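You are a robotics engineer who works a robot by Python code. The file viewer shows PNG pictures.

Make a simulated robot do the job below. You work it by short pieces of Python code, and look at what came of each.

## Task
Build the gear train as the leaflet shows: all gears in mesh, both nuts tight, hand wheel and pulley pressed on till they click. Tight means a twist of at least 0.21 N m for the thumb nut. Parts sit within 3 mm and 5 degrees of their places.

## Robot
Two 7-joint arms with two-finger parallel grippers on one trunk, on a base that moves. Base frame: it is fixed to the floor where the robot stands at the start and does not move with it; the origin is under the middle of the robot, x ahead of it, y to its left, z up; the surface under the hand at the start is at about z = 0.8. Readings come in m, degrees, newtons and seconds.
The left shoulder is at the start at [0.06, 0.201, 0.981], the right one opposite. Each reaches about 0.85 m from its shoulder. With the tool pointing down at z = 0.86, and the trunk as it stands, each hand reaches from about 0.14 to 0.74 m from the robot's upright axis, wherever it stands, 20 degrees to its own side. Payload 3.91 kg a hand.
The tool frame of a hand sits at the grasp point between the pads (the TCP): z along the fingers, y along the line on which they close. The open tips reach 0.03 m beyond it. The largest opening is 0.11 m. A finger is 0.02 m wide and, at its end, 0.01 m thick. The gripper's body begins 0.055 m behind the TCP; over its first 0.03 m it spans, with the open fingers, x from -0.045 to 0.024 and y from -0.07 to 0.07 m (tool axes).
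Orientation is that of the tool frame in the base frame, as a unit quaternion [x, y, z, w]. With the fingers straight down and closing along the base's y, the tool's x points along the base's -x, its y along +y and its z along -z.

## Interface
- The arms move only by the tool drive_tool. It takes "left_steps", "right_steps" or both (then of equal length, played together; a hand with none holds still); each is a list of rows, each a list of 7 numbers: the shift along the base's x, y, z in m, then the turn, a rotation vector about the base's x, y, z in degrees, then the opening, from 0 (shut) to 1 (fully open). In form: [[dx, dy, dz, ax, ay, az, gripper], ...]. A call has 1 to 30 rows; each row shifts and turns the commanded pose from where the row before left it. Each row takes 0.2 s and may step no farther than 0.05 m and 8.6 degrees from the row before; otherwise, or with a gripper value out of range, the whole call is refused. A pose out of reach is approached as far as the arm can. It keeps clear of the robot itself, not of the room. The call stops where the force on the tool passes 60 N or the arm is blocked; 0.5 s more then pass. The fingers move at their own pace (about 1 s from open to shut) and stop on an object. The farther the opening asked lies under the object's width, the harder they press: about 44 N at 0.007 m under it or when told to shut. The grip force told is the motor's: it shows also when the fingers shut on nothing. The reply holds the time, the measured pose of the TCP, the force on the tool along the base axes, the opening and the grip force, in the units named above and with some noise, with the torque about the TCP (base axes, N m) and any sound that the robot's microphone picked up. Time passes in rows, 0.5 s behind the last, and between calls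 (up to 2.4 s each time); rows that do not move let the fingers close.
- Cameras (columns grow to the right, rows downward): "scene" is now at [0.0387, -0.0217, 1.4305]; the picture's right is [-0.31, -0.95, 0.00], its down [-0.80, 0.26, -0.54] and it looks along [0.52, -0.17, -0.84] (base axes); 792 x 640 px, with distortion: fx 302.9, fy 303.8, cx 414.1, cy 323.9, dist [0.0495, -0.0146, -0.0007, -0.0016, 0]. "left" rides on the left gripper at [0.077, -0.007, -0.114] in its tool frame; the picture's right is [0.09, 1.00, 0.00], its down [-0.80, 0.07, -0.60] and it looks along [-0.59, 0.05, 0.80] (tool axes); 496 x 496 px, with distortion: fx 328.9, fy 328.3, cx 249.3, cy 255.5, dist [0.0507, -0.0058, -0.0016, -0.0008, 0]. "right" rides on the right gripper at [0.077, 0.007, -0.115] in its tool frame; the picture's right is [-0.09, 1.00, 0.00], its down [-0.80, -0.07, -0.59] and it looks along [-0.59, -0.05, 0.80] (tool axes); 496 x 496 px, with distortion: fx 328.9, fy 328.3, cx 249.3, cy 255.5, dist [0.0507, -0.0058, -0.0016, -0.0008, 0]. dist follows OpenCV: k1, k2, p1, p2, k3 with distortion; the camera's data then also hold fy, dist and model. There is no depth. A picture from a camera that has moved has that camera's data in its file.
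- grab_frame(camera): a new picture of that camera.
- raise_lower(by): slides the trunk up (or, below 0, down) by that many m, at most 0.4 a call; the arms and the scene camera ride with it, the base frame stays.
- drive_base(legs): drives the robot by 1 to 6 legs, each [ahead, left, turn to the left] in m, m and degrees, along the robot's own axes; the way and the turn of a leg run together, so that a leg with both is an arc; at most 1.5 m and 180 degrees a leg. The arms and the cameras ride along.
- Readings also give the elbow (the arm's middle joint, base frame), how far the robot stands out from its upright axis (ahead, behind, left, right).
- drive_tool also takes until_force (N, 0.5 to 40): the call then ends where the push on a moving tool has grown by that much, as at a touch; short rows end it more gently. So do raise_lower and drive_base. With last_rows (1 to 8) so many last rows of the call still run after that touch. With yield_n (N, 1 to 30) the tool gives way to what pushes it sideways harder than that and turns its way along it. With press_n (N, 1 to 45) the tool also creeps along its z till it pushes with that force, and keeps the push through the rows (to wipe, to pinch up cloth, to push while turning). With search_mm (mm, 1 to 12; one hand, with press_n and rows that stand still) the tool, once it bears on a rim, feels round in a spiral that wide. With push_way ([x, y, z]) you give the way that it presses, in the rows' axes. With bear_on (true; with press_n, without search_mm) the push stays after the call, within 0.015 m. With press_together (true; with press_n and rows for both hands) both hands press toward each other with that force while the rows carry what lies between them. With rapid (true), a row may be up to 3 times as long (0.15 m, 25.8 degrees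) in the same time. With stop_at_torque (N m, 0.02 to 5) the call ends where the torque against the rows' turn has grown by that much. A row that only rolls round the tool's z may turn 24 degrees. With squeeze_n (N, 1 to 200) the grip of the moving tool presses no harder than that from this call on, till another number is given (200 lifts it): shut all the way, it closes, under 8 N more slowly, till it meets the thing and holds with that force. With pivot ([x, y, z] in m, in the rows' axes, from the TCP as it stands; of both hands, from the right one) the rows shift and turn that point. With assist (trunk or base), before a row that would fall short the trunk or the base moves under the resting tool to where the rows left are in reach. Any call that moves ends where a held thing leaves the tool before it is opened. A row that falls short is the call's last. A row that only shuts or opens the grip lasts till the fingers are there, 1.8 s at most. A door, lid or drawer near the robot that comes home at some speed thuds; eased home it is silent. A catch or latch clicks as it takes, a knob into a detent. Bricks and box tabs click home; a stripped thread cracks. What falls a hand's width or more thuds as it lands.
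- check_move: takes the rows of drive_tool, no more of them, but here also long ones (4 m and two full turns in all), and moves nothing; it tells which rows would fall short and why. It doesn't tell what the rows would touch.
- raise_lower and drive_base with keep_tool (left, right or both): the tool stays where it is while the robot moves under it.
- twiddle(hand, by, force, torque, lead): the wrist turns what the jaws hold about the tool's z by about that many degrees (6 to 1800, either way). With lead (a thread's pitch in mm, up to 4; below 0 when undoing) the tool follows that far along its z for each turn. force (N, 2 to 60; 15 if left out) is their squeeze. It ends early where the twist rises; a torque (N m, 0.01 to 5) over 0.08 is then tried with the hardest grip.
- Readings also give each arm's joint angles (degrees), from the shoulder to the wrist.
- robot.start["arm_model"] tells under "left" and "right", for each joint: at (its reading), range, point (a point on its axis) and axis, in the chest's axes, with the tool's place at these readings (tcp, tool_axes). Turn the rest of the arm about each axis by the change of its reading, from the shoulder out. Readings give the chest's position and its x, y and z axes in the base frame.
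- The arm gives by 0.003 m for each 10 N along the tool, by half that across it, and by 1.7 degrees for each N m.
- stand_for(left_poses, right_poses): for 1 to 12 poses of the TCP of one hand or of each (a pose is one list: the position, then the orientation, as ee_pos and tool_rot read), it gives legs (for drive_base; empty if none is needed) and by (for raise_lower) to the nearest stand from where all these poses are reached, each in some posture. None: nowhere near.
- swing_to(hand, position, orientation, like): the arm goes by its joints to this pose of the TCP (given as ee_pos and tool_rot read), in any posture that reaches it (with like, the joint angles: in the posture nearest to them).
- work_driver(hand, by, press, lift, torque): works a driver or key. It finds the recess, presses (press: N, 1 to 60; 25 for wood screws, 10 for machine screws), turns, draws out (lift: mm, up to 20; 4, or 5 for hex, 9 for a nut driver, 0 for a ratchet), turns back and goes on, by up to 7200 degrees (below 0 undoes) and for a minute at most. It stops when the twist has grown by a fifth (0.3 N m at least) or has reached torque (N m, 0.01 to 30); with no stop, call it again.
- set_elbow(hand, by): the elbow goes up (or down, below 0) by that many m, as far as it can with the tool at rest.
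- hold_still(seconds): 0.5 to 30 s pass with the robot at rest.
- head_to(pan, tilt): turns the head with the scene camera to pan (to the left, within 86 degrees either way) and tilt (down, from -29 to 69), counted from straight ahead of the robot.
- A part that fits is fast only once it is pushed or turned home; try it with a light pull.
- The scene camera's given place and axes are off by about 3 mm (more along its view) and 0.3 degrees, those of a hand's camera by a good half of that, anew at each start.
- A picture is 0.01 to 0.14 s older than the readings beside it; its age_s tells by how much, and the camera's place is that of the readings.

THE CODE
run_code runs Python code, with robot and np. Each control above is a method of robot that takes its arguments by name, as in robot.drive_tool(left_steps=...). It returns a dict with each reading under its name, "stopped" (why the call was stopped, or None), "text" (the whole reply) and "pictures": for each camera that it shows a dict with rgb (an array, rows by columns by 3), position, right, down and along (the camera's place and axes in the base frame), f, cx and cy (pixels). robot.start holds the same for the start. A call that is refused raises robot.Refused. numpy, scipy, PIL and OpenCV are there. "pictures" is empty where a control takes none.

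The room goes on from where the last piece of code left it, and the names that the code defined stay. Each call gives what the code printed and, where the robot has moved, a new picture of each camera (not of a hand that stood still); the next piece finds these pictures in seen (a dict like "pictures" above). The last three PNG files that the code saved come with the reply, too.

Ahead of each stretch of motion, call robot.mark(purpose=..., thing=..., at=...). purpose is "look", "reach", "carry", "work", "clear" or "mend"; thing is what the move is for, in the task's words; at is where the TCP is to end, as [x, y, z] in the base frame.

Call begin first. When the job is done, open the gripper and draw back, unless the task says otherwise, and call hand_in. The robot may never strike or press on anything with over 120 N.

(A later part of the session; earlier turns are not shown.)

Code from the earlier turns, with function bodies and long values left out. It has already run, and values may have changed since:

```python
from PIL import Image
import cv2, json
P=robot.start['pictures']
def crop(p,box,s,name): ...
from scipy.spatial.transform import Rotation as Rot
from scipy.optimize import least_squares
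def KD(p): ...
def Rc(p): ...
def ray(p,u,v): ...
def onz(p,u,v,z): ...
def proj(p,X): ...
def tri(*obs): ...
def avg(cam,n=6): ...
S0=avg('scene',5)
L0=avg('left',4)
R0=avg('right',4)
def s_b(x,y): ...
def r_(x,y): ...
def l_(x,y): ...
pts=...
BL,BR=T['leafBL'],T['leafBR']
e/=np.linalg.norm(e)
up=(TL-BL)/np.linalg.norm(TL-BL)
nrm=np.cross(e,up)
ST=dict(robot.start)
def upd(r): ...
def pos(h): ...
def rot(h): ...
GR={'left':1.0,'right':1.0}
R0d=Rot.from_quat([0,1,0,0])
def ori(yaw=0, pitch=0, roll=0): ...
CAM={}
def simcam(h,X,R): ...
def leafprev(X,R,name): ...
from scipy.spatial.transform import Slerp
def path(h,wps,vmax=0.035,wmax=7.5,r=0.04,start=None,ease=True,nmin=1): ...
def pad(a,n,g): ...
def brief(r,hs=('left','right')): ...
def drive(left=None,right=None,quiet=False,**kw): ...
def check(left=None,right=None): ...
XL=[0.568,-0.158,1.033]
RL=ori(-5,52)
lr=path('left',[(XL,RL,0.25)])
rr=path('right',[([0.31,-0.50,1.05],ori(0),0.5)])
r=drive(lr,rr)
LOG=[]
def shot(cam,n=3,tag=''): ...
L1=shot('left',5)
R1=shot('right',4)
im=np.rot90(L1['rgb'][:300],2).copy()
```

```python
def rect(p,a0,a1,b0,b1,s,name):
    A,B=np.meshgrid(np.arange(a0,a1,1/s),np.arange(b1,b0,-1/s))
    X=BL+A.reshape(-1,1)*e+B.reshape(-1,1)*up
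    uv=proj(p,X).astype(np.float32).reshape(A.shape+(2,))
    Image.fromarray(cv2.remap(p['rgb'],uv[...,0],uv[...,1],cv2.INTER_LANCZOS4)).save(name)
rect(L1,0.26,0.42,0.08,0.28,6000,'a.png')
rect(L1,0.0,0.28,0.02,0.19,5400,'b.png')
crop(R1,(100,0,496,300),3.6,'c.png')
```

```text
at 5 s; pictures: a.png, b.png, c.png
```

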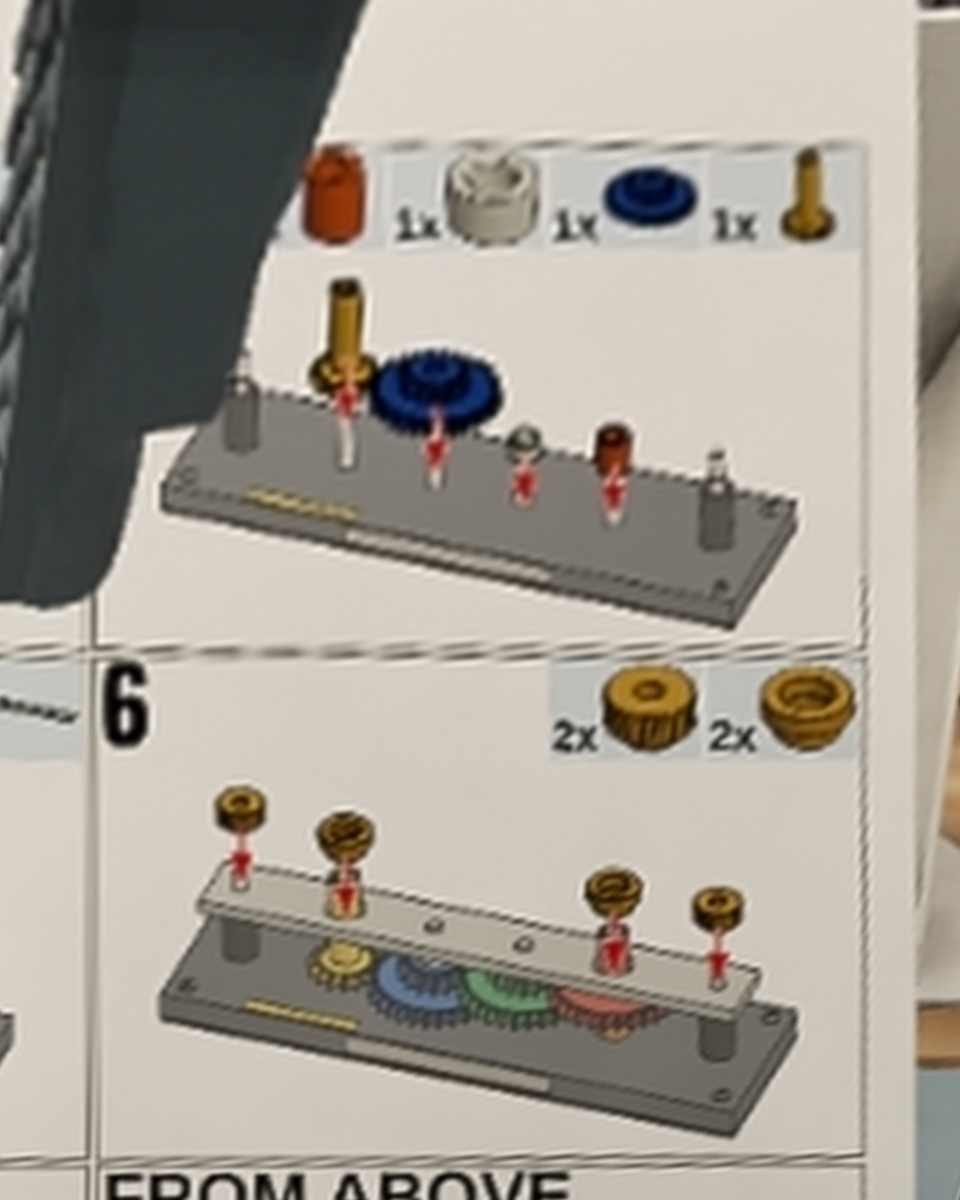

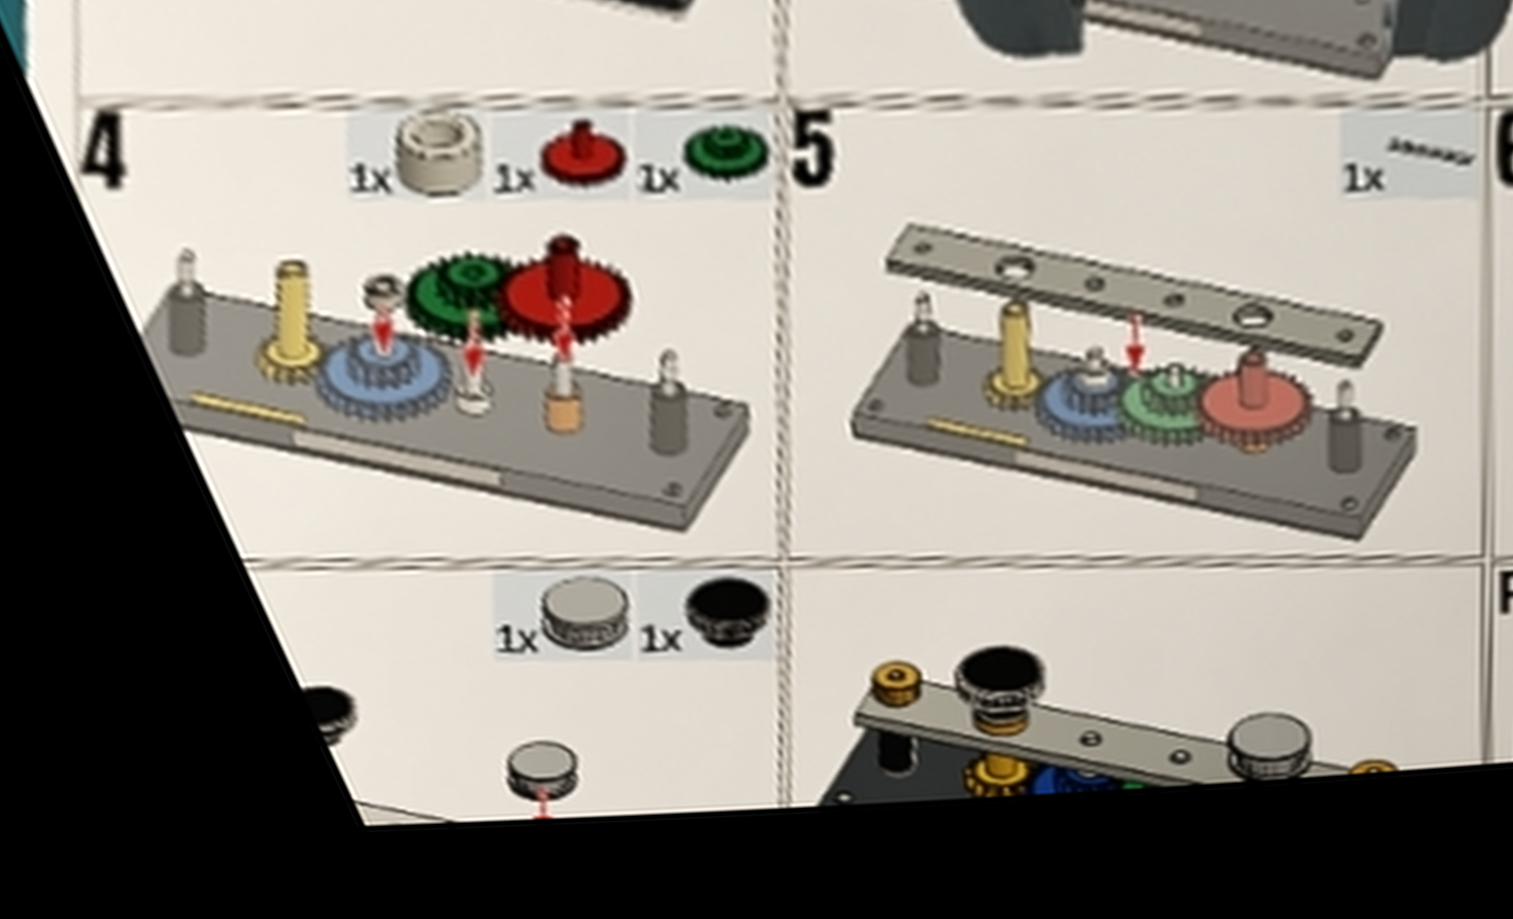

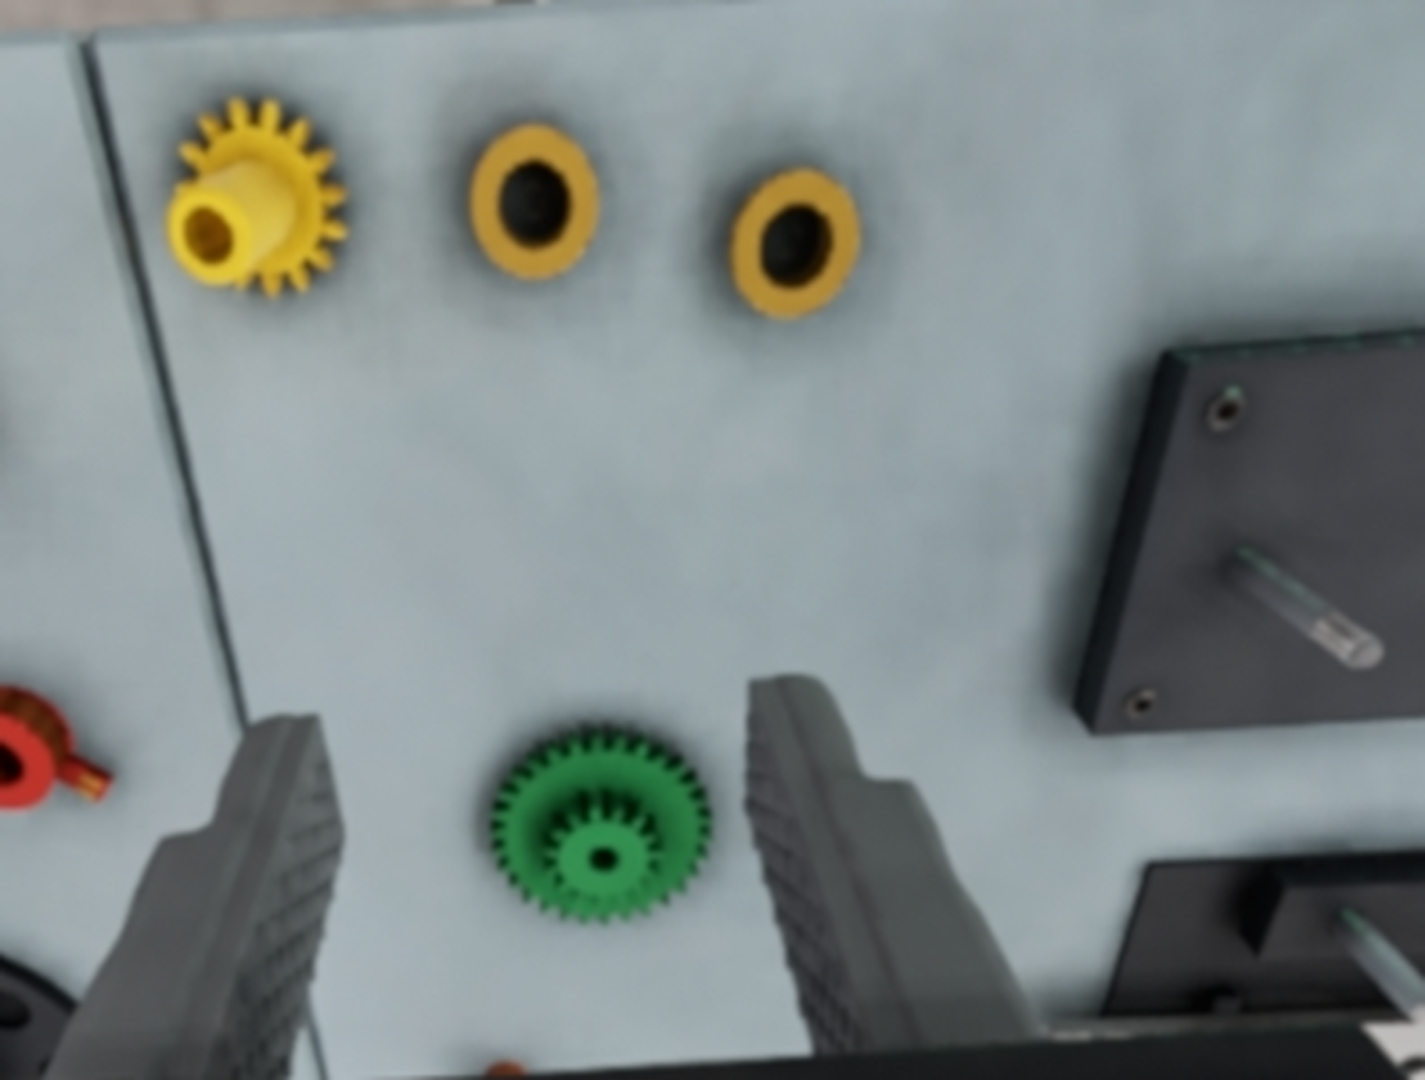

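```python
for cam in('left','right'):
    for i in range(4):
        q=robot.grab_frame(camera=cam)['pictures'][cam]; print(cam,q['position'],q['along'],q['right'],q['age_s'])
    q=seen[cam]; print('seen',q['position'],q['along'])
    Rt=rot(cam).as_matrix(); print(Rt.T@(np.array(q['position'])-pos(cam))); print((Rt.T@Rc(q)).T)
print(r['text'])
```

```text
left [ 0.428  -0.1519  1.046 ] [ 0.9989 -0.0354 -0.0317] [ 0.0333  0.9972 -0.0669] 0.023
left [ 0.428  -0.1519  1.046 ] [ 0.9989 -0.0354 -0.0317] [ 0.0333  0.9972 -0.0669] 0.023
left [ 0.428  -0.1519  1.046 ] [ 0.9989 -0.0354 -0.0317] [ 0.0333  0.9972 -0.0669] 0.023
left [ 0.428  -0.1519  1.046 ] [ 0.9989 -0.0354 -0.0317] [ 0.0333  0.9972 -0.0669] 0.023
seen [ 0.428  -0.1519  1.046 ] [ 0.9989 -0.0354 -0.0317]
[ 0.0766 -0.0077 -0.1161]
[[ 0.0855  0.9963  0.0038]
 [-0.802   0.0711 -0.593 ]
 [-0.5911  0.0477  0.8052]]
right [ 0.2307 -0.4932  1.1661] [ 0.5924 -0.0532 -0.8039] [ 0.0839  0.9965 -0.0041] 0.025
right [ 0.2307 -0.4932  1.1661] [ 0.5924 -0.0532 -0.8039] [ 0.0839  0.9965 -0.0041] 0.025
right [ 0.2307 -0.4932  1.1661] [ 0.5924 -0.0532 -0.8039] [ 0.0839  0.9965 -0.0041] 0.025
right [ 0.2307 -0.4932  1.1661] [ 0.5924 -0.0532 -0.8039] [ 0.0839  0.9965 -0.0041] 0.025
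seen [ 0.2307 -0.4932  1.1661] [ 0.5924 -0.0532 -0.8039]
[ 0.0774  0.0075 -0.1154]
[[-0.0879  0.9961  0.0003]
 [-0.8022 -0.0706 -0.5929]
 [-0.5906 -0.0523  0.8053]]
time: 4.6
left_ee_pos: [0.5668, -0.1557, 1.0346]
left_tool_rot: [0.038, 0.898, -0.017, 0.437]
left_force: [0.8, -0.3, 0.0]
left_moment: [-0.04, -0.03, -0.03]
left_finger_gap: 0.0274
left_grip_force: 0.1
left_joint angles: [-54.9, 49.3, -11.7, 74.3, -58.4, 42.5, 74.7]
left_elbow: [0.2061, 0.0813, 1.2584]
right_ee_pos: [0.3084, -0.5009, 1.0509]
right_tool_rot: [-0.002, 1.0, -0.002, 0.001]
right_force: [-0.4, -0.6, -0.3]
right_moment: [0.0, 0.01, -0.01]
right_finger_gap: 0.0553
right_grip_force: 0.0
right_joint angles: [20.4, -0.7, -16.1, 86.4, -16.5, 82.0, -36.1]
right_elbow: [0.0571, -0.3148, 1.2973]
left joints allow a turn about the tool's z of: [250.0, -170.0]
right joints allow a turn about the tool's z of: [200.0, -130.0]
trunk travel left (down, up): [-0.425, 0.165]
robot x, y, heading: [0.0012, 0.0001, 0.1]
stands out: [0.598, 0.287, 0.296, 0.556]
chest position: [0.0013, -0.0011, 0.9813]
chest axes: [[1.0, 0.0, -0.0014], [0.0, 1.0, 0.0015], [0.0014, -0.0015, 1.0]]
head pan, tilt: [-17.9, 57.0]
at 5 s; pictures: none, as the robot has not moved
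```

```python
for i in range(5):
    r=upd(robot.hold_still(seconds=0.5)); q=robot.grab_frame(camera='left')['pictures']['left']
    print(r['time'],r['left_ee_pos'],r['left_tool_rot'],q['position'],q['along'],q['right'],r['left_force'],r['chest position'],r['left_joint angles'])
print(r['text'])
```

```text
5.1 [0.5668, -0.1557, 1.0345] [0.038, 0.898, -0.017, 0.437] [ 0.428  -0.1519  1.046 ] [ 0.9989 -0.0354 -0.0317] [ 0.0333  0.9972 -0.0668] [-0.5, -0.4, 0.4] [0.0013, -0.0011, 0.9813] [-54.9, 49.3, -11.7, 74.3, -58.4, 42.5, 74.7]
5.6 [0.5668, -0.1557, 1.0346] [0.038, 0.898, -0.017, 0.437] [ 0.428  -0.1519  1.046 ] [ 0.9989 -0.0354 -0.0316] [ 0.0333  0.9972 -0.0669] [-0.7, 0.1, -0.5] [0.0013, -0.0011, 0.9813] [-54.9, 49.3, -11.7, 74.3, -58.4, 42.5, 74.7]
6.2 [0.5668, -0.1557, 1.0346] [0.038, 0.898, -0.017, 0.437] [ 0.428  -0.1519  1.046 ] [ 0.9989 -0.0355 -0.0316] [ 0.0333  0.9972 -0.0669] [0.0, -0.1, 0.0] [0.0013, -0.0011, 0.9813] [-54.9, 49.3, -11.7, 74.3, -58.4, 42.5, 74.7]
6.7 [0.5668, -0.1557, 1.0346] [0.038, 0.898, -0.017, 0.437] [ 0.428  -0.1519  1.046 ] [ 0.9989 -0.0354 -0.0316] [ 0.0333  0.9972 -0.0669] [-0.1, 0.3, 0.7] [0.0013, -0.0011, 0.9813] [-54.9, 49.3, -11.7, 74.3, -58.4, 42.5, 74.7]
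7.2 [0.5668, -0.1557, 1.0346] [0.038, 0.898, -0.017, 0.437] [ 0.428  -0.1519  1.046 ] [ 0.9989 -0.0354 -0.0316] [ 0.0333  0.9972 -0.0669] [-0.3, 0.5, 0.3] [0.0013, -0.0011, 0.9813] [-54.9, 49.3, -11.7, 74.3, -58.4, 42.5, 74.7]
time: 7.2
left_ee_pos: [0.5668, -0.1557, 1.0346]
left_tool_rot: [0.038, 0.898, -0.017, 0.437]
left_force: [-0.3, 0.5, 0.3]
left_mean force: [0.31, 0.5, 0.29]
left_moment: [-0.03, 0.02, 0.01]
left_finger_gap: 0.0274
left_grip_force: 0.1
left_joint angles: [-54.9, 49.3, -11.7, 74.3, -58.4, 42.5, 74.7]
left_elbow: [0.2061, 0.0813, 1.2584]
right_ee_pos: [0.3084, -0.5009, 1.0509]
right_tool_rot: [-0.002, 1.0, -0.002, 0.001]
right_force: [0.7, -0.3, -0.4]
right_mean force: [0.01, 0.05, -0.3]
right_moment: [0.04, 0.01, -0.02]
right_finger_gap: 0.0553
right_grip_force: 0.1
right_joint angles: [20.4, -0.7, -16.1, 86.4, -16.5, 82.0, -36.1]
right_elbow: [0.0571, -0.3148, 1.2973]
trunk travel left (down, up): [-0.425, 0.165]
robot x, y, heading: [0.0012, 0.0001, 0.1]
stands out: [0.598, 0.287, 0.296, 0.556]
chest position: [0.0013, -0.0011, 0.9813]
chest axes: [[1.0, 0.0, -0.0014], [0.0, 1.0, 0.0015], [0.0014, -0.0015, 1.0]]
head pan, tilt: [-17.9, 57.0]
at 7 s; pictures: scene
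```

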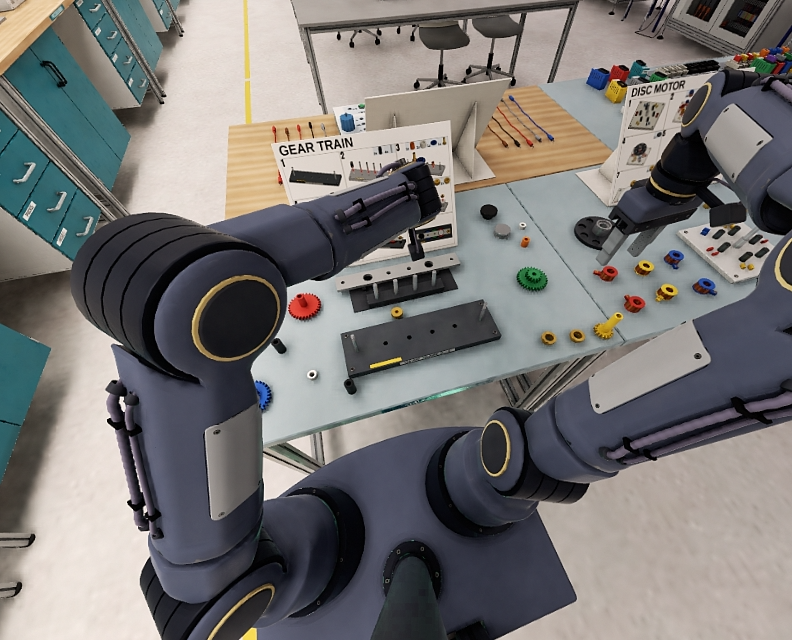

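```python
robot.mark(purpose='reach',thing='first shaft',at=[0.514,-0.08,0.885])
r=drive(path('left',[([0.44,-0.11,0.985],ori(0),0.27)]))
L2=shot('left',4)
crop(L2,(0,0,496,310),3,'a.png')
def camtool(h,q):
    Rt=rot(h).as_matrix(); return Rt.T@(np.array(q['position'])-pos(h)),(Rt.T@Rc(q)).T
print(*camtool('left',L2),sep='\n')
```

```text
left t 10.4 pos [0.4429, -0.1124, 0.9852] ypr [-0.1 -0.  -0.3] F [0.5, -0.1, -0.1] M [0.0, 0.04, -0.01] gap 0.0291 gf 0.1
  | left joints allow a turn about the tool's z of: [240.0, -160.0]
[ 0.0799 -0.0059 -0.1139]
[[ 0.0872  0.9962 -0.0004]
 [-0.8013  0.0699 -0.5942]
 [-0.5919  0.0521  0.8043]]
at 10 s; pictures: scene, left, a.png
```

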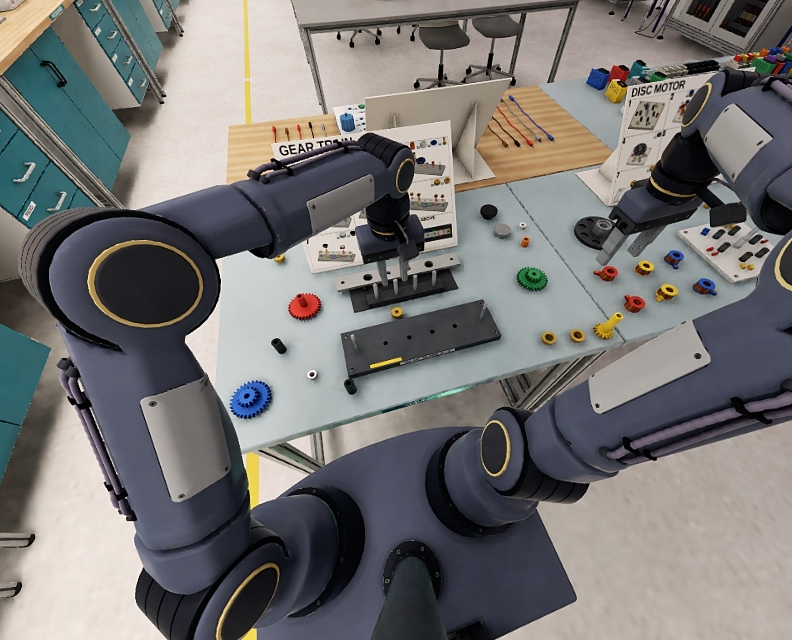

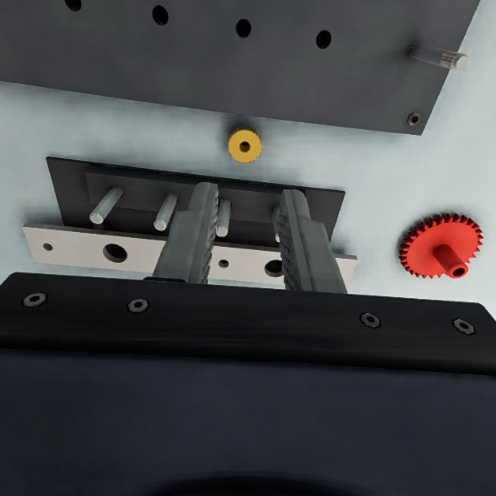

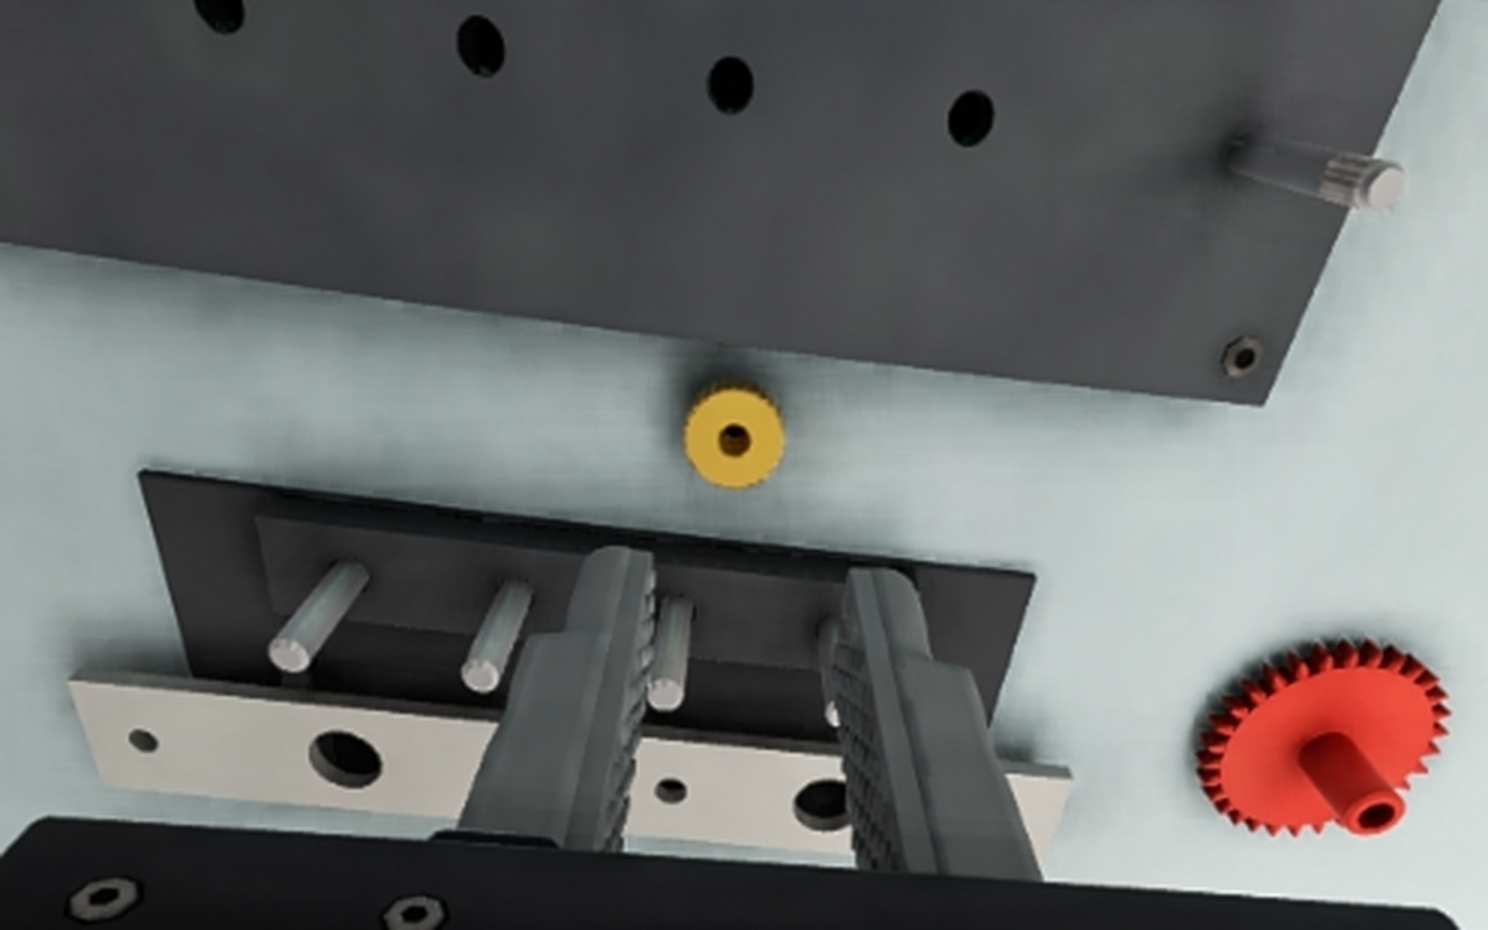

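```python
from scipy.ndimage import map_coordinates, gaussian_filter1d
def chan(p,c='g'):
    a=p['rgb'].astype(float)
    if c=='g': return a.mean(2)
    if c=='y': return (a[...,0]+a[...,1])/2-a[...,2]
    if c=='r': return a[...,0]-(a[...,1]+a[...,2])/2
    if c=='G': return a[...,1]-(a[...,0]+a[...,2])/2
    if c=='b': return a[...,2]-(a[...,0]+a[...,1])/2
    if c=='R': return a[...,0]
def circ(p,X,r0,sign,c='g',dr=None,ang=None,it=3,fixr=False):
    """sign=+1: brighter outside. returns centre at height X[2], radius, rms, edge pts"""
    X=np.array(X,float).copy(); I=chan(p,c); dr=dr or r0*0.45; r=r0
    th=np.radians(np.arange(0,360,6) if ang is None else np.array(ang))
    for k in range(it):
        rs=np.linspace(r-dr,r+dr,41); u=np.c_[np.cos(th),np.sin(th),0*th]
        Q=X+u[:,None,:]*rs[None,:,None]; uv=proj(p,Q.reshape(-1,3))
        v=map_coordinates(I,[uv[:,1],uv[:,0]],order=3,mode='nearest').reshape(len(th),-1)
        ok=((uv[:,0]>0)&(uv[:,1]>0)&(uv[:,0]<I.shape[1]-1)&(uv[:,1]<I.shape[0]-1)).reshape(len(th),-1)
        g=gaussian_filter1d(v,1.5,axis=1,order=1,mode='nearest')*sign
        j=g[:,1:-1].argmax(1)+1; ii=np.arange(len(th)); a,b,c_=g[ii,j-1],g[ii,j],g[ii,j+1]
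        off=np.clip((a-c_)/(2*(a-2*b+c_)-1e-9),-1,1); re=rs[j]+off*(rs[1]-rs[0])
        w=np.clip(b/np.percentile(b,70),0,1)*ok[ii,j]*(j>1)*(j<39); E=X[:2]+u[:,:2]*re[:,None]
        f=lambda x:w*(np.linalg.norm(E-x[:2],axis=1)-(r0 if fixr else x[2]))*1000
        s=least_squares(f,[X[0],X[1],r],loss='soft_l1',f_scale=0.15,x_scale=1e-3)
        X[:2]=s.x[:2]; r=r0 if fixr else s.x[2]; dr=max(dr*0.7,0.0007)
    return X,r,float(np.sqrt(np.mean(s.fun**2)))
def topview(p,X,half,z=None,s=None,name='a.png',circles=(),save=True):
    X=np.array(X,float); z=X[2] if z is None else z
    hx,hy=(half,half) if np.isscalar(half) else half; s=s or 500/max(hx,hy)
    ys=X[1]+hy-np.arange(int(2*hy*s))/s; xs=X[0]+hx-np.arange(int(2*hx*s))/s
    Yg,Xg=np.meshgrid(ys,xs); uv=proj(p,np.c_[Xg.ravel(),Yg.ravel(),np.full(Xg.size,z)]).astype(np.float32).reshape(Xg.shape+(2,))
    im=cv2.remap(p['rgb'],uv[...,0],uv[...,1],cv2.INTER_CUBIC)
    for C,r in circles:
        cv2.circle(im,(int((X[1]+hy-C[1])*s*16),int((X[0]+hx-C[0])*s*16)),int(r*s*16),(255,0,255),1,cv2.LINE_AA,4)
    if save: Image.fromarray(im).save(name)
    return im
def overlay(p,box,s,items,name,gamma=1.0):
    a=(255*(p['rgb']/255.)**gamma).astype(np.uint8)
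    im=Image.fromarray(a).crop(box); im=np.array(im.resize((int(im.width*s),int(im.height*s)),Image.BICUBIC))
    for it in items:
        if len(it)==2 and np.isscalar(it[1]):
            th=np.linspace(0,2*np.pi,60); Q=np.array(it[0])+it[1]*np.c_[np.cos(th),np.sin(th),0*th]
        else: Q=np.array(it)
        uv=(proj(p,Q)-np.array(box[:2])+.5)*s-.5
        cv2.polylines(im,[(uv*16).astype(np.int32)],False,(255,0,255),1,cv2.LINE_AA,4)
    if name: Image.fromarray(im).save(name)
    return im
V={'S0':S0,'L0':L0,'R0':R0,'R1':R1,'L2':L2}
for k,c in zip(V,['scene','left','right','right','left']): V[k]['cam']=c
OBS={}
def meas(vn,name,uv,z,r0,sign,c='g',**kw):
    p=V[vn]; X,r,e_=circ(p,onz(p,uv[0],uv[1],z),r0,sign,c,**kw); u=proj(p,X); OBS[(vn,name)]=u
    print(vn,name,X,round(r*1000,2),round(e_,2),np.round(u-np.array(uv),1)); return X,r
d3=lambda x,y:((x+.5)/3-.5,(y+.5)/3-.5)
d36=lambda x,y:(100+(x+.5)/3.6-.5,(y+.5)/3.6-.5)
spec={'hole':(.826,.0047,1,'g'),'scr':(.827,.002,1,'g'),'nut':(.824,.0125,-1,'y'),'redtop':(.852,.004,1,'R'),'brH':(.828,.0045,1,'g'),'sh':(.872,.0035,-1,'g'),'white':(.823,.009,-1,'g'),'blue':(.84,.0045,1,'b'),'green':(.84,.0045,1,'G')}
for k,o in pts.items():
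    sp=[v for a,v in spec.items() if k.startswith(a)]
    if not sp or k in('white2',): continue
    z,r0,sg,c=sp[0]
    if k in('brH1','brH4'): r0=.0105
    for p,u,v in o:
        vn=[a for a in V if V[a] is p][0]
        if k=='brH1' and vn=='L0' or k=='brH3' and vn=='L0': continue
        if vn=='S0' and k.startswith(('sh','scr','blue','green','redtop')): OBS[(vn,k)]=np.array([u,v]); continue
        meas(vn,k,(u,v),z,r0,sg,c)
for k,xy in dict(hole1=(971,118),hole2=(731,85),hole3=(481,45),scrFL=(1245,357),nut1=(734,438),redtop=(1378,813),sh2=(665,696),sh3=(481,676),sh4=(290,655),brH2=(670,790),brH4=(345,758),brH5=(143,740)).items():
    z,r0,sg,c=[v for a,v in spec.items() if k.startswith(a)][0]
    if k=='brH4': r0=.0105
    meas('L2',k,d3(*xy),z,r0,sg,c)
for k,xy in dict(scrFR=(1141,704),scrNR=(1226,411),green=(603,859)).items():
    z,r0,sg,c=[v for a,v in spec.items() if k.startswith(a)][0]
    meas('R1',k,d36(*xy),z,r0,sg,c)
```

```text
S0 hole1 [ 0.383  -0.0649  0.826 ] 4.96 0.23 [-0. -0.]
R0 hole1 [ 0.3803 -0.0694  0.826 ] 4.39 0.1 [-0.   0.4]
L0 hole1 [ 0.3775 -0.0637  0.826 ] 5.19 0.1 [0.1 0.3]
S0 hole2 [ 0.3809 -0.121   0.826 ] 5.12 0.2 [0.  0.2]
R0 hole2 [ 0.3786 -0.1247  0.826 ] 4.39 0.09 [-0.1  0.4]
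S0 hole3 [ 0.3792 -0.1768  0.826 ] 4.93 0.24 [-0.1  0.1]
R0 hole3 [ 0.3768 -0.1801  0.826 ] 4.4 0.12 [-0.2  0.4]
S0 hole4 [ 0.378  -0.2327  0.826 ] 5.02 0.27 [0. 0.]
R0 hole4 [ 0.3751 -0.2355  0.826 ] 4.31 0.2 [0.  0.5]
R0 scrFL [0.4254 0.0121 0.827 ] 1.84 0.11 [-0.   0.3]
L0 scrFL [0.4225 0.0169 0.827 ] 2.58 0.1 [-0.4  0.4]
R0 scrFR [ 0.415  -0.3196  0.827 ] 1.7 0.06 [-0.3  0.1]
R0 scrNR [ 0.3302 -0.3171  0.827 ] 1.74 0.15 [-0.5  0.2]
R0 scrNL [0.3406 0.0148 0.827 ] 1.98 0.08 [ 0.4 -0.2]
S0 nut1 [ 0.4603 -0.1136  0.824 ] 13.97 0.34 [-0.2  0.7]
R0 nut1 [ 0.4572 -0.1188  0.824 ] 13.83 0.2 [-0.3  0. ]
L0 nut1 [ 0.4553 -0.1112  0.824 ] 13.86 0.31 [0.7 0.2]
S0 nut2 [0.7375 0.1435 0.824 ] 14.08 0.54 [-0.2  0.1]
L0 nut2 [0.7264 0.1441 0.824 ] 14.06 0.71 [ 0.2 -1.4]
R0 redtop [0.5512 0.0938 0.852 ] 4.24 0.1 [-0.1  0.2]
L0 redtop [0.5487 0.099  0.852 ] 5.02 0.14 [-0.1  0.1]
S0 white1 [0.36   0.1045 0.823 ] 9.56 0.17 [-0.1 -0.1]
L0 white1 [0.3572 0.1064 0.823 ] 9.82 0.19 [-0.   0.1]
L0 blue [0.3436 0.2298 0.84  ] 4.62 0.09 [-0.1  0.3]
R0 green [ 0.4528 -0.4814  0.84  ] 3.87 0.34 [ 0.2 -0.2]
R0 sh1 [ 0.5138 -0.0822  0.872 ] 5.17 0.13 [0.3 0. ]
L0 sh1 [ 0.5111 -0.078   0.872 ] 5.09 0.16 [-0.3 -0.1]
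R0 sh2 [ 0.5122 -0.1316  0.872 ] 5.28 0.24 [-0. -0.]
L0 sh2 [ 0.5098 -0.1276  0.872 ] 5.11 0.15 [-0.2  0.1]
R0 sh3 [ 0.5107 -0.1812  0.872 ] 5.38 0.14 [-0.3 -0.2]
R0 sh4 [ 0.5091 -0.2303  0.872 ] 5.36 0.18 [-0.2  0.1]
S0 brH1 [ 0.5876 -0.0709  0.828 ] 11.72 0.26 [-0.1  0.1]
R0 brH1 [ 0.5819 -0.0759  0.828 ] 10.95 0.1 [-0.2  0.4]
S0 brH2 [ 0.5861 -0.1272  0.828 ] 5.2 0.17 [ 0.1 -0. ]
R0 brH2 [ 0.5801 -0.1311  0.828 ] 4.26 0.11 [0.1 0. ]
L0 brH2 [ 0.5782 -0.1256  0.828 ] 5.36 0.14 [0.1 0.2]
S0 brH3 [ 0.5841 -0.1835  0.828 ] 5.22 0.23 [-0.1  0. ]
R0 brH3 [ 0.5786 -0.1866  0.828 ] 4.32 0.13 [-0.1  0.1]
S0 brH4 [ 0.583  -0.2397  0.828 ] 11.75 0.24 [ 0.1 -0.1]
R0 brH4 [ 0.5767 -0.242   0.828 ] 10.96 0.14 [0.1 0.2]
S0 brH5 [ 0.5813 -0.3047  0.828 ] 3.42 0.15 [-0. -0.]
R0 brH5 [ 0.5748 -0.3065  0.828 ] 3.41 0.06 [ 0.1 -0.1]
L2 hole1 [ 0.3763 -0.0672  0.826 ] 5.17 0.06 [-0.2  0.2]
L2 hole2 [ 0.3748 -0.1222  0.826 ] 5.12 0.08 [-0.3  0.1]
L2 hole3 [ 0.3731 -0.1772  0.826 ] 5.16 0.09 [-0.2  0.4]
L2 scrFL [0.4212 0.0141 0.827 ] 2.44 0.07 [-0.3  0.4]
L2 nut1 [ 0.4532 -0.1155  0.824 ] 13.63 0.13 [-0.   0.5]
L2 redtop [0.5462 0.0956 0.852 ] 5.09 0.09 [-0.7  0.9]
L2 sh2 [ 0.5076 -0.1293  0.872 ] 5.01 0.15 [-0.1 -0.5]
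L2 sh3 [ 0.506  -0.1786  0.872 ] 4.99 0.1 [-0.4 -0.2]
L2 sh4 [ 0.5044 -0.2276  0.872 ] 5.05 0.13 [-0.5 -0. ]
L2 brH2 [ 0.575  -0.1282  0.828 ] 5.46 0.08 [0.2 0.3]
L2 brH4 [ 0.5716 -0.238   0.828 ] 11.81 0.13 [-0.   0.7]
L2 brH5 [ 0.5696 -0.3021  0.828 ] 4.39 0.12 [-0.   0.2]
R1 scrFR [ 0.4129 -0.3224  0.827 ] 1.76 0.09 [0.4 0.3]
R1 scrNR [ 0.3279 -0.3196  0.827 ] 2.13 0.08 [ 0.6 -0.2]
R1 green [ 0.4475 -0.4915  0.84  ] 3.18 0.18 [0.  0.1]
at 10 s; pictures: none, as the robot has not moved
```

```python
MC={c:np.zeros(6) for c in('scene','left','right')}   # mount corrections, camera axes: mm, deg
def corr(p,m=None,extra=None):
    m=MC[p['cam']] if m is None else m
    q=dict(p); R_=Rc(p); q['position']=np.array(p['position'])+R_@m[:3]/1000
    M=R_@Rot.from_rotvec(np.radians(m[3:])).as_matrix()
    if extra is not None:
        q['position']=q['position']+extra[:3]/1000; M=Rot.from_rotvec(np.radians(extra[3:])).as_matrix()@M
    q['right'],q['down'],q['along']=M.T; return q
GROUPS=[['hole1','hole2','hole3','hole4'],['scrFL','scrFR','scrNL','scrNR'],['sh1','sh2','sh3','sh4'],['brH1','brH2','brH3','brH4','brH5'],['nut1','nut2']]
def bundle(pv=(0.001,0.0001),verbose=True):
    names=sorted({n for _,n in OBS if sum(1 for a,b in OBS if b==n)>1}); vs=sorted({v for v,n in OBS if n in names}); cams=['scene','left','right']
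    X0=np.array([tri(*[(V[v],*OBS[v,n]) for v,m in OBS if m==n])[0] for n in names])
    idx={v:[i for i,n in enumerate(names) if (v,n) in OBS] for v in vs}; U={v:np.array([OBS[v,names[i]] for i in idx[v]]) for v in vs}
    def f(x,split=False):
        m=x[:18].reshape(3,6); ex=x[18:18+6*len(vs)].reshape(-1,6); X=X0+x[18+6*len(vs):].reshape(-1,3)/1000; res=[];d={}
        for j,v in enumerate(vs):
            q=corr(V[v],m[cams.index(V[v]['cam'])],ex[j]); e_=np.atleast_2d(proj(q,X[idx[v]]))-U[v]; d[v]=e_
            res.append((e_/(0.25 if V[v]['cam']=='scene' else 0.15)).ravel())
        res.append((m/np.array([[3,3,4,.3,.3,.3],[1.7,1.7,2.3,.17,.17,.17],[1.7,1.7,2.3,.17,.17,.17]])).ravel())
        res.append((ex/np.array([pv[0]]*3+[pv[1]]*3)).ravel())
        for g in GROUPS:
            z=np.array([X[names.index(n),2] for n in g if n in names]); res.append((z-z.mean())/0.0001)
        if split: return m,ex,X,d
        return np.concatenate(res)
    s=least_squares(f,np.zeros(18+6*len(vs)+3*len(names)),loss='soft_l1',f_scale=2,x_scale='jac')
    m,ex,X,d=f(s.x,True)
    if verbose:
        print('cost',s.cost); print(np.round(m,2))
        for j,v in enumerate(vs): print(v,'rms',np.round(np.sqrt((d[v]**2).mean()),2),np.round(ex[j],2))
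        for n,x in zip(names,X): print(n,x)
    return dict(zip(cams,m)),dict(zip(vs,ex)),dict(zip(names,X))
B1=bundle()
B2=bundle((0.8,0.08))
```

```text
cost 39.101038438672305
[[ 2.19 -3.56 -0.89 -0.84  0.08  0.05]
 [-0.29  1.01  1.59  0.17 -0.08  0.17]
 [ 0.93 -2.26 -1.21  0.14 -0.01  0.13]]
L0 rms 0.08 [-0.  0. -0.  0.  0. -0.]
L2 rms 0.05 [ 0. -0.  0. -0. -0.  0.]
R0 rms 0.13 [-0.  0.  0.  0. -0.  0.]
R1 rms 0.15 [-0. -0. -0. -0.  0. -0.]
S0 rms 0.21 [ 0. -0.  0.  0.  0. -0.]
blue [0.3443 0.2322 0.827 ]
brH1 [ 0.582  -0.073   0.8213]
brH2 [ 0.5802 -0.1292  0.8213]
brH3 [ 0.5783 -0.1853  0.8213]
brH4 [ 0.5763 -0.2412  0.8212]
brH5 [ 0.5741 -0.3065  0.8212]
green [ 0.4538 -0.4902  0.8241]
hole1 [ 0.3777 -0.0663  0.82  ]
hole2 [ 0.3759 -0.1223  0.82  ]
hole3 [ 0.374  -0.1784  0.82  ]
hole4 [ 0.3722 -0.2343  0.82  ]
nut1 [ 0.4566 -0.1158  0.8153]
nut2 [0.7328 0.1428 0.8153]
redtop [0.5506 0.0979 0.8474]
scrFL [0.4233 0.0157 0.8224]
scrFR [ 0.4121 -0.3191  0.8224]
scrNL [0.3376 0.0186 0.8224]
scrNR [ 0.3263 -0.3162  0.8224]
sh1 [ 0.5121 -0.08    0.8681]
sh2 [ 0.5104 -0.1299  0.8681]
sh3 [ 0.5087 -0.1798  0.8681]
sh4 [ 0.5069 -0.2294  0.8681]
white1 [0.3578 0.1055 0.8128]
cost 27.53196175036011
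[[ 1.84 -2.3  -1.15 -0.61  0.12 -0.04]
 [-0.16  0.84  1.33  0.   -0.16  0.02]
 [ 0.63 -1.57 -0.86 -0.02 -0.04  0.  ]]
L0 rms 0.05 [-0.08  0.04 -0.5   0.02  0.02 -0.02]
L2 rms 0.04 [ 0.32 -0.05  0.48 -0.04 -0.03  0.  ]
R0 rms 0.08 [-0.86  0.2   0.94 -0.01 -0.    0.01]
R1 rms 0.05 [ 0.48 -0.04 -1.12 -0.   -0.   -0.02]
S0 rms 0.2 [ 0.06 -0.15  0.12  0.    0.03 -0.  ]
blue [0.3451 0.2314 0.8263]
brH1 [ 0.583  -0.0736  0.8224]
brH2 [ 0.5813 -0.1297  0.8225]
brH3 [ 0.5797 -0.1859  0.8224]
brH4 [ 0.5779 -0.242   0.8224]
brH5 [ 0.5758 -0.3075  0.8224]
green [ 0.455  -0.4911  0.8256]
hole1 [ 0.3787 -0.067   0.8201]
hole2 [ 0.377  -0.1231  0.8201]
hole3 [ 0.3752 -0.1794  0.8201]
hole4 [ 0.3735 -0.2355  0.8201]
nut1 [ 0.4578 -0.1165  0.8157]
nut2 [0.7339 0.1424 0.8157]
redtop [0.5512 0.0975 0.848 ]
scrFL [0.4242 0.0151 0.8225]
scrFR [ 0.4136 -0.3204  0.8225]
scrNL [0.3383 0.0178 0.8225]
scrNR [ 0.3277 -0.3177  0.8225]
sh1 [ 0.5131 -0.0805  0.8688]
sh2 [ 0.5115 -0.1305  0.8688]
sh3 [ 0.51   -0.1805  0.8688]
sh4 [ 0.5083 -0.2302  0.8688]
white1 [0.3587 0.1048 0.8125]
at 10 s; pictures: none, as the robot has not moved
```

```python
MC.update(B1[0]); W=dict(B1[2])
# tool-in-camera: nominal
CT={'left':np.array([0.077,-0.007,-0.114]),'right':np.array([0.077,0.007,-0.115])}
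def orth(M):
    u,s,vt=np.linalg.svd(M); return u@vt
CR={'left':orth(np.array([[0.0872,0.9962,0],[-0.8012,0.0705,-0.5942],[-0.592,0.0518,0.8043]]).T),'right':orth(np.array([[-0.0872,0.9962,0],[-0.8012,-0.0705,-0.5942],[-0.592,-0.0518,0.8043]]).T)}
def vtcp(p):
    h=p['cam']; Rt=Rc(p)@CR[h].T; return np.array(p['position'])-Rt@CT[h],Rot.from_matrix(Rt)
def fingers(p,gap):
    X,R_=vtcp(p); it=[]
    for sgn in(-1,1):
        y=sgn*gap/2
        it.append(X+R_.apply([[.01,y,-.02],[.01,y,.03],[-.01,y,.03],[-.01,y,-.02]]))
        it.append(X+R_.apply([[.01,y,.03],[.01,y+sgn*.01,.03],[.01,y+sgn*.01,0]]))
    return it
a=overlay(corr(L2),(150,170,350,300),7,fingers(L2,0.0291),'a.png',0.7)
b=np.hstack([overlay(corr(L0),(40,160,160,290),6,fingers(L0,0.1099),None,0.7),overlay(corr(L0),(340,160,460,290),6,fingers(L0,0.1099),None,0.7)]); Image.fromarray(b).save('b.png')
overlay(corr(R1),(130,170,380,300),6,fingers(R1,0.0553),'c.png',0.7)
print(vtcp(L2)[0],pos('left'))
```

```text
[ 0.44   -0.1113  0.9851] [ 0.4429 -0.1124  0.9852]
at 10 s; pictures: a.png, b.png, c.png
```

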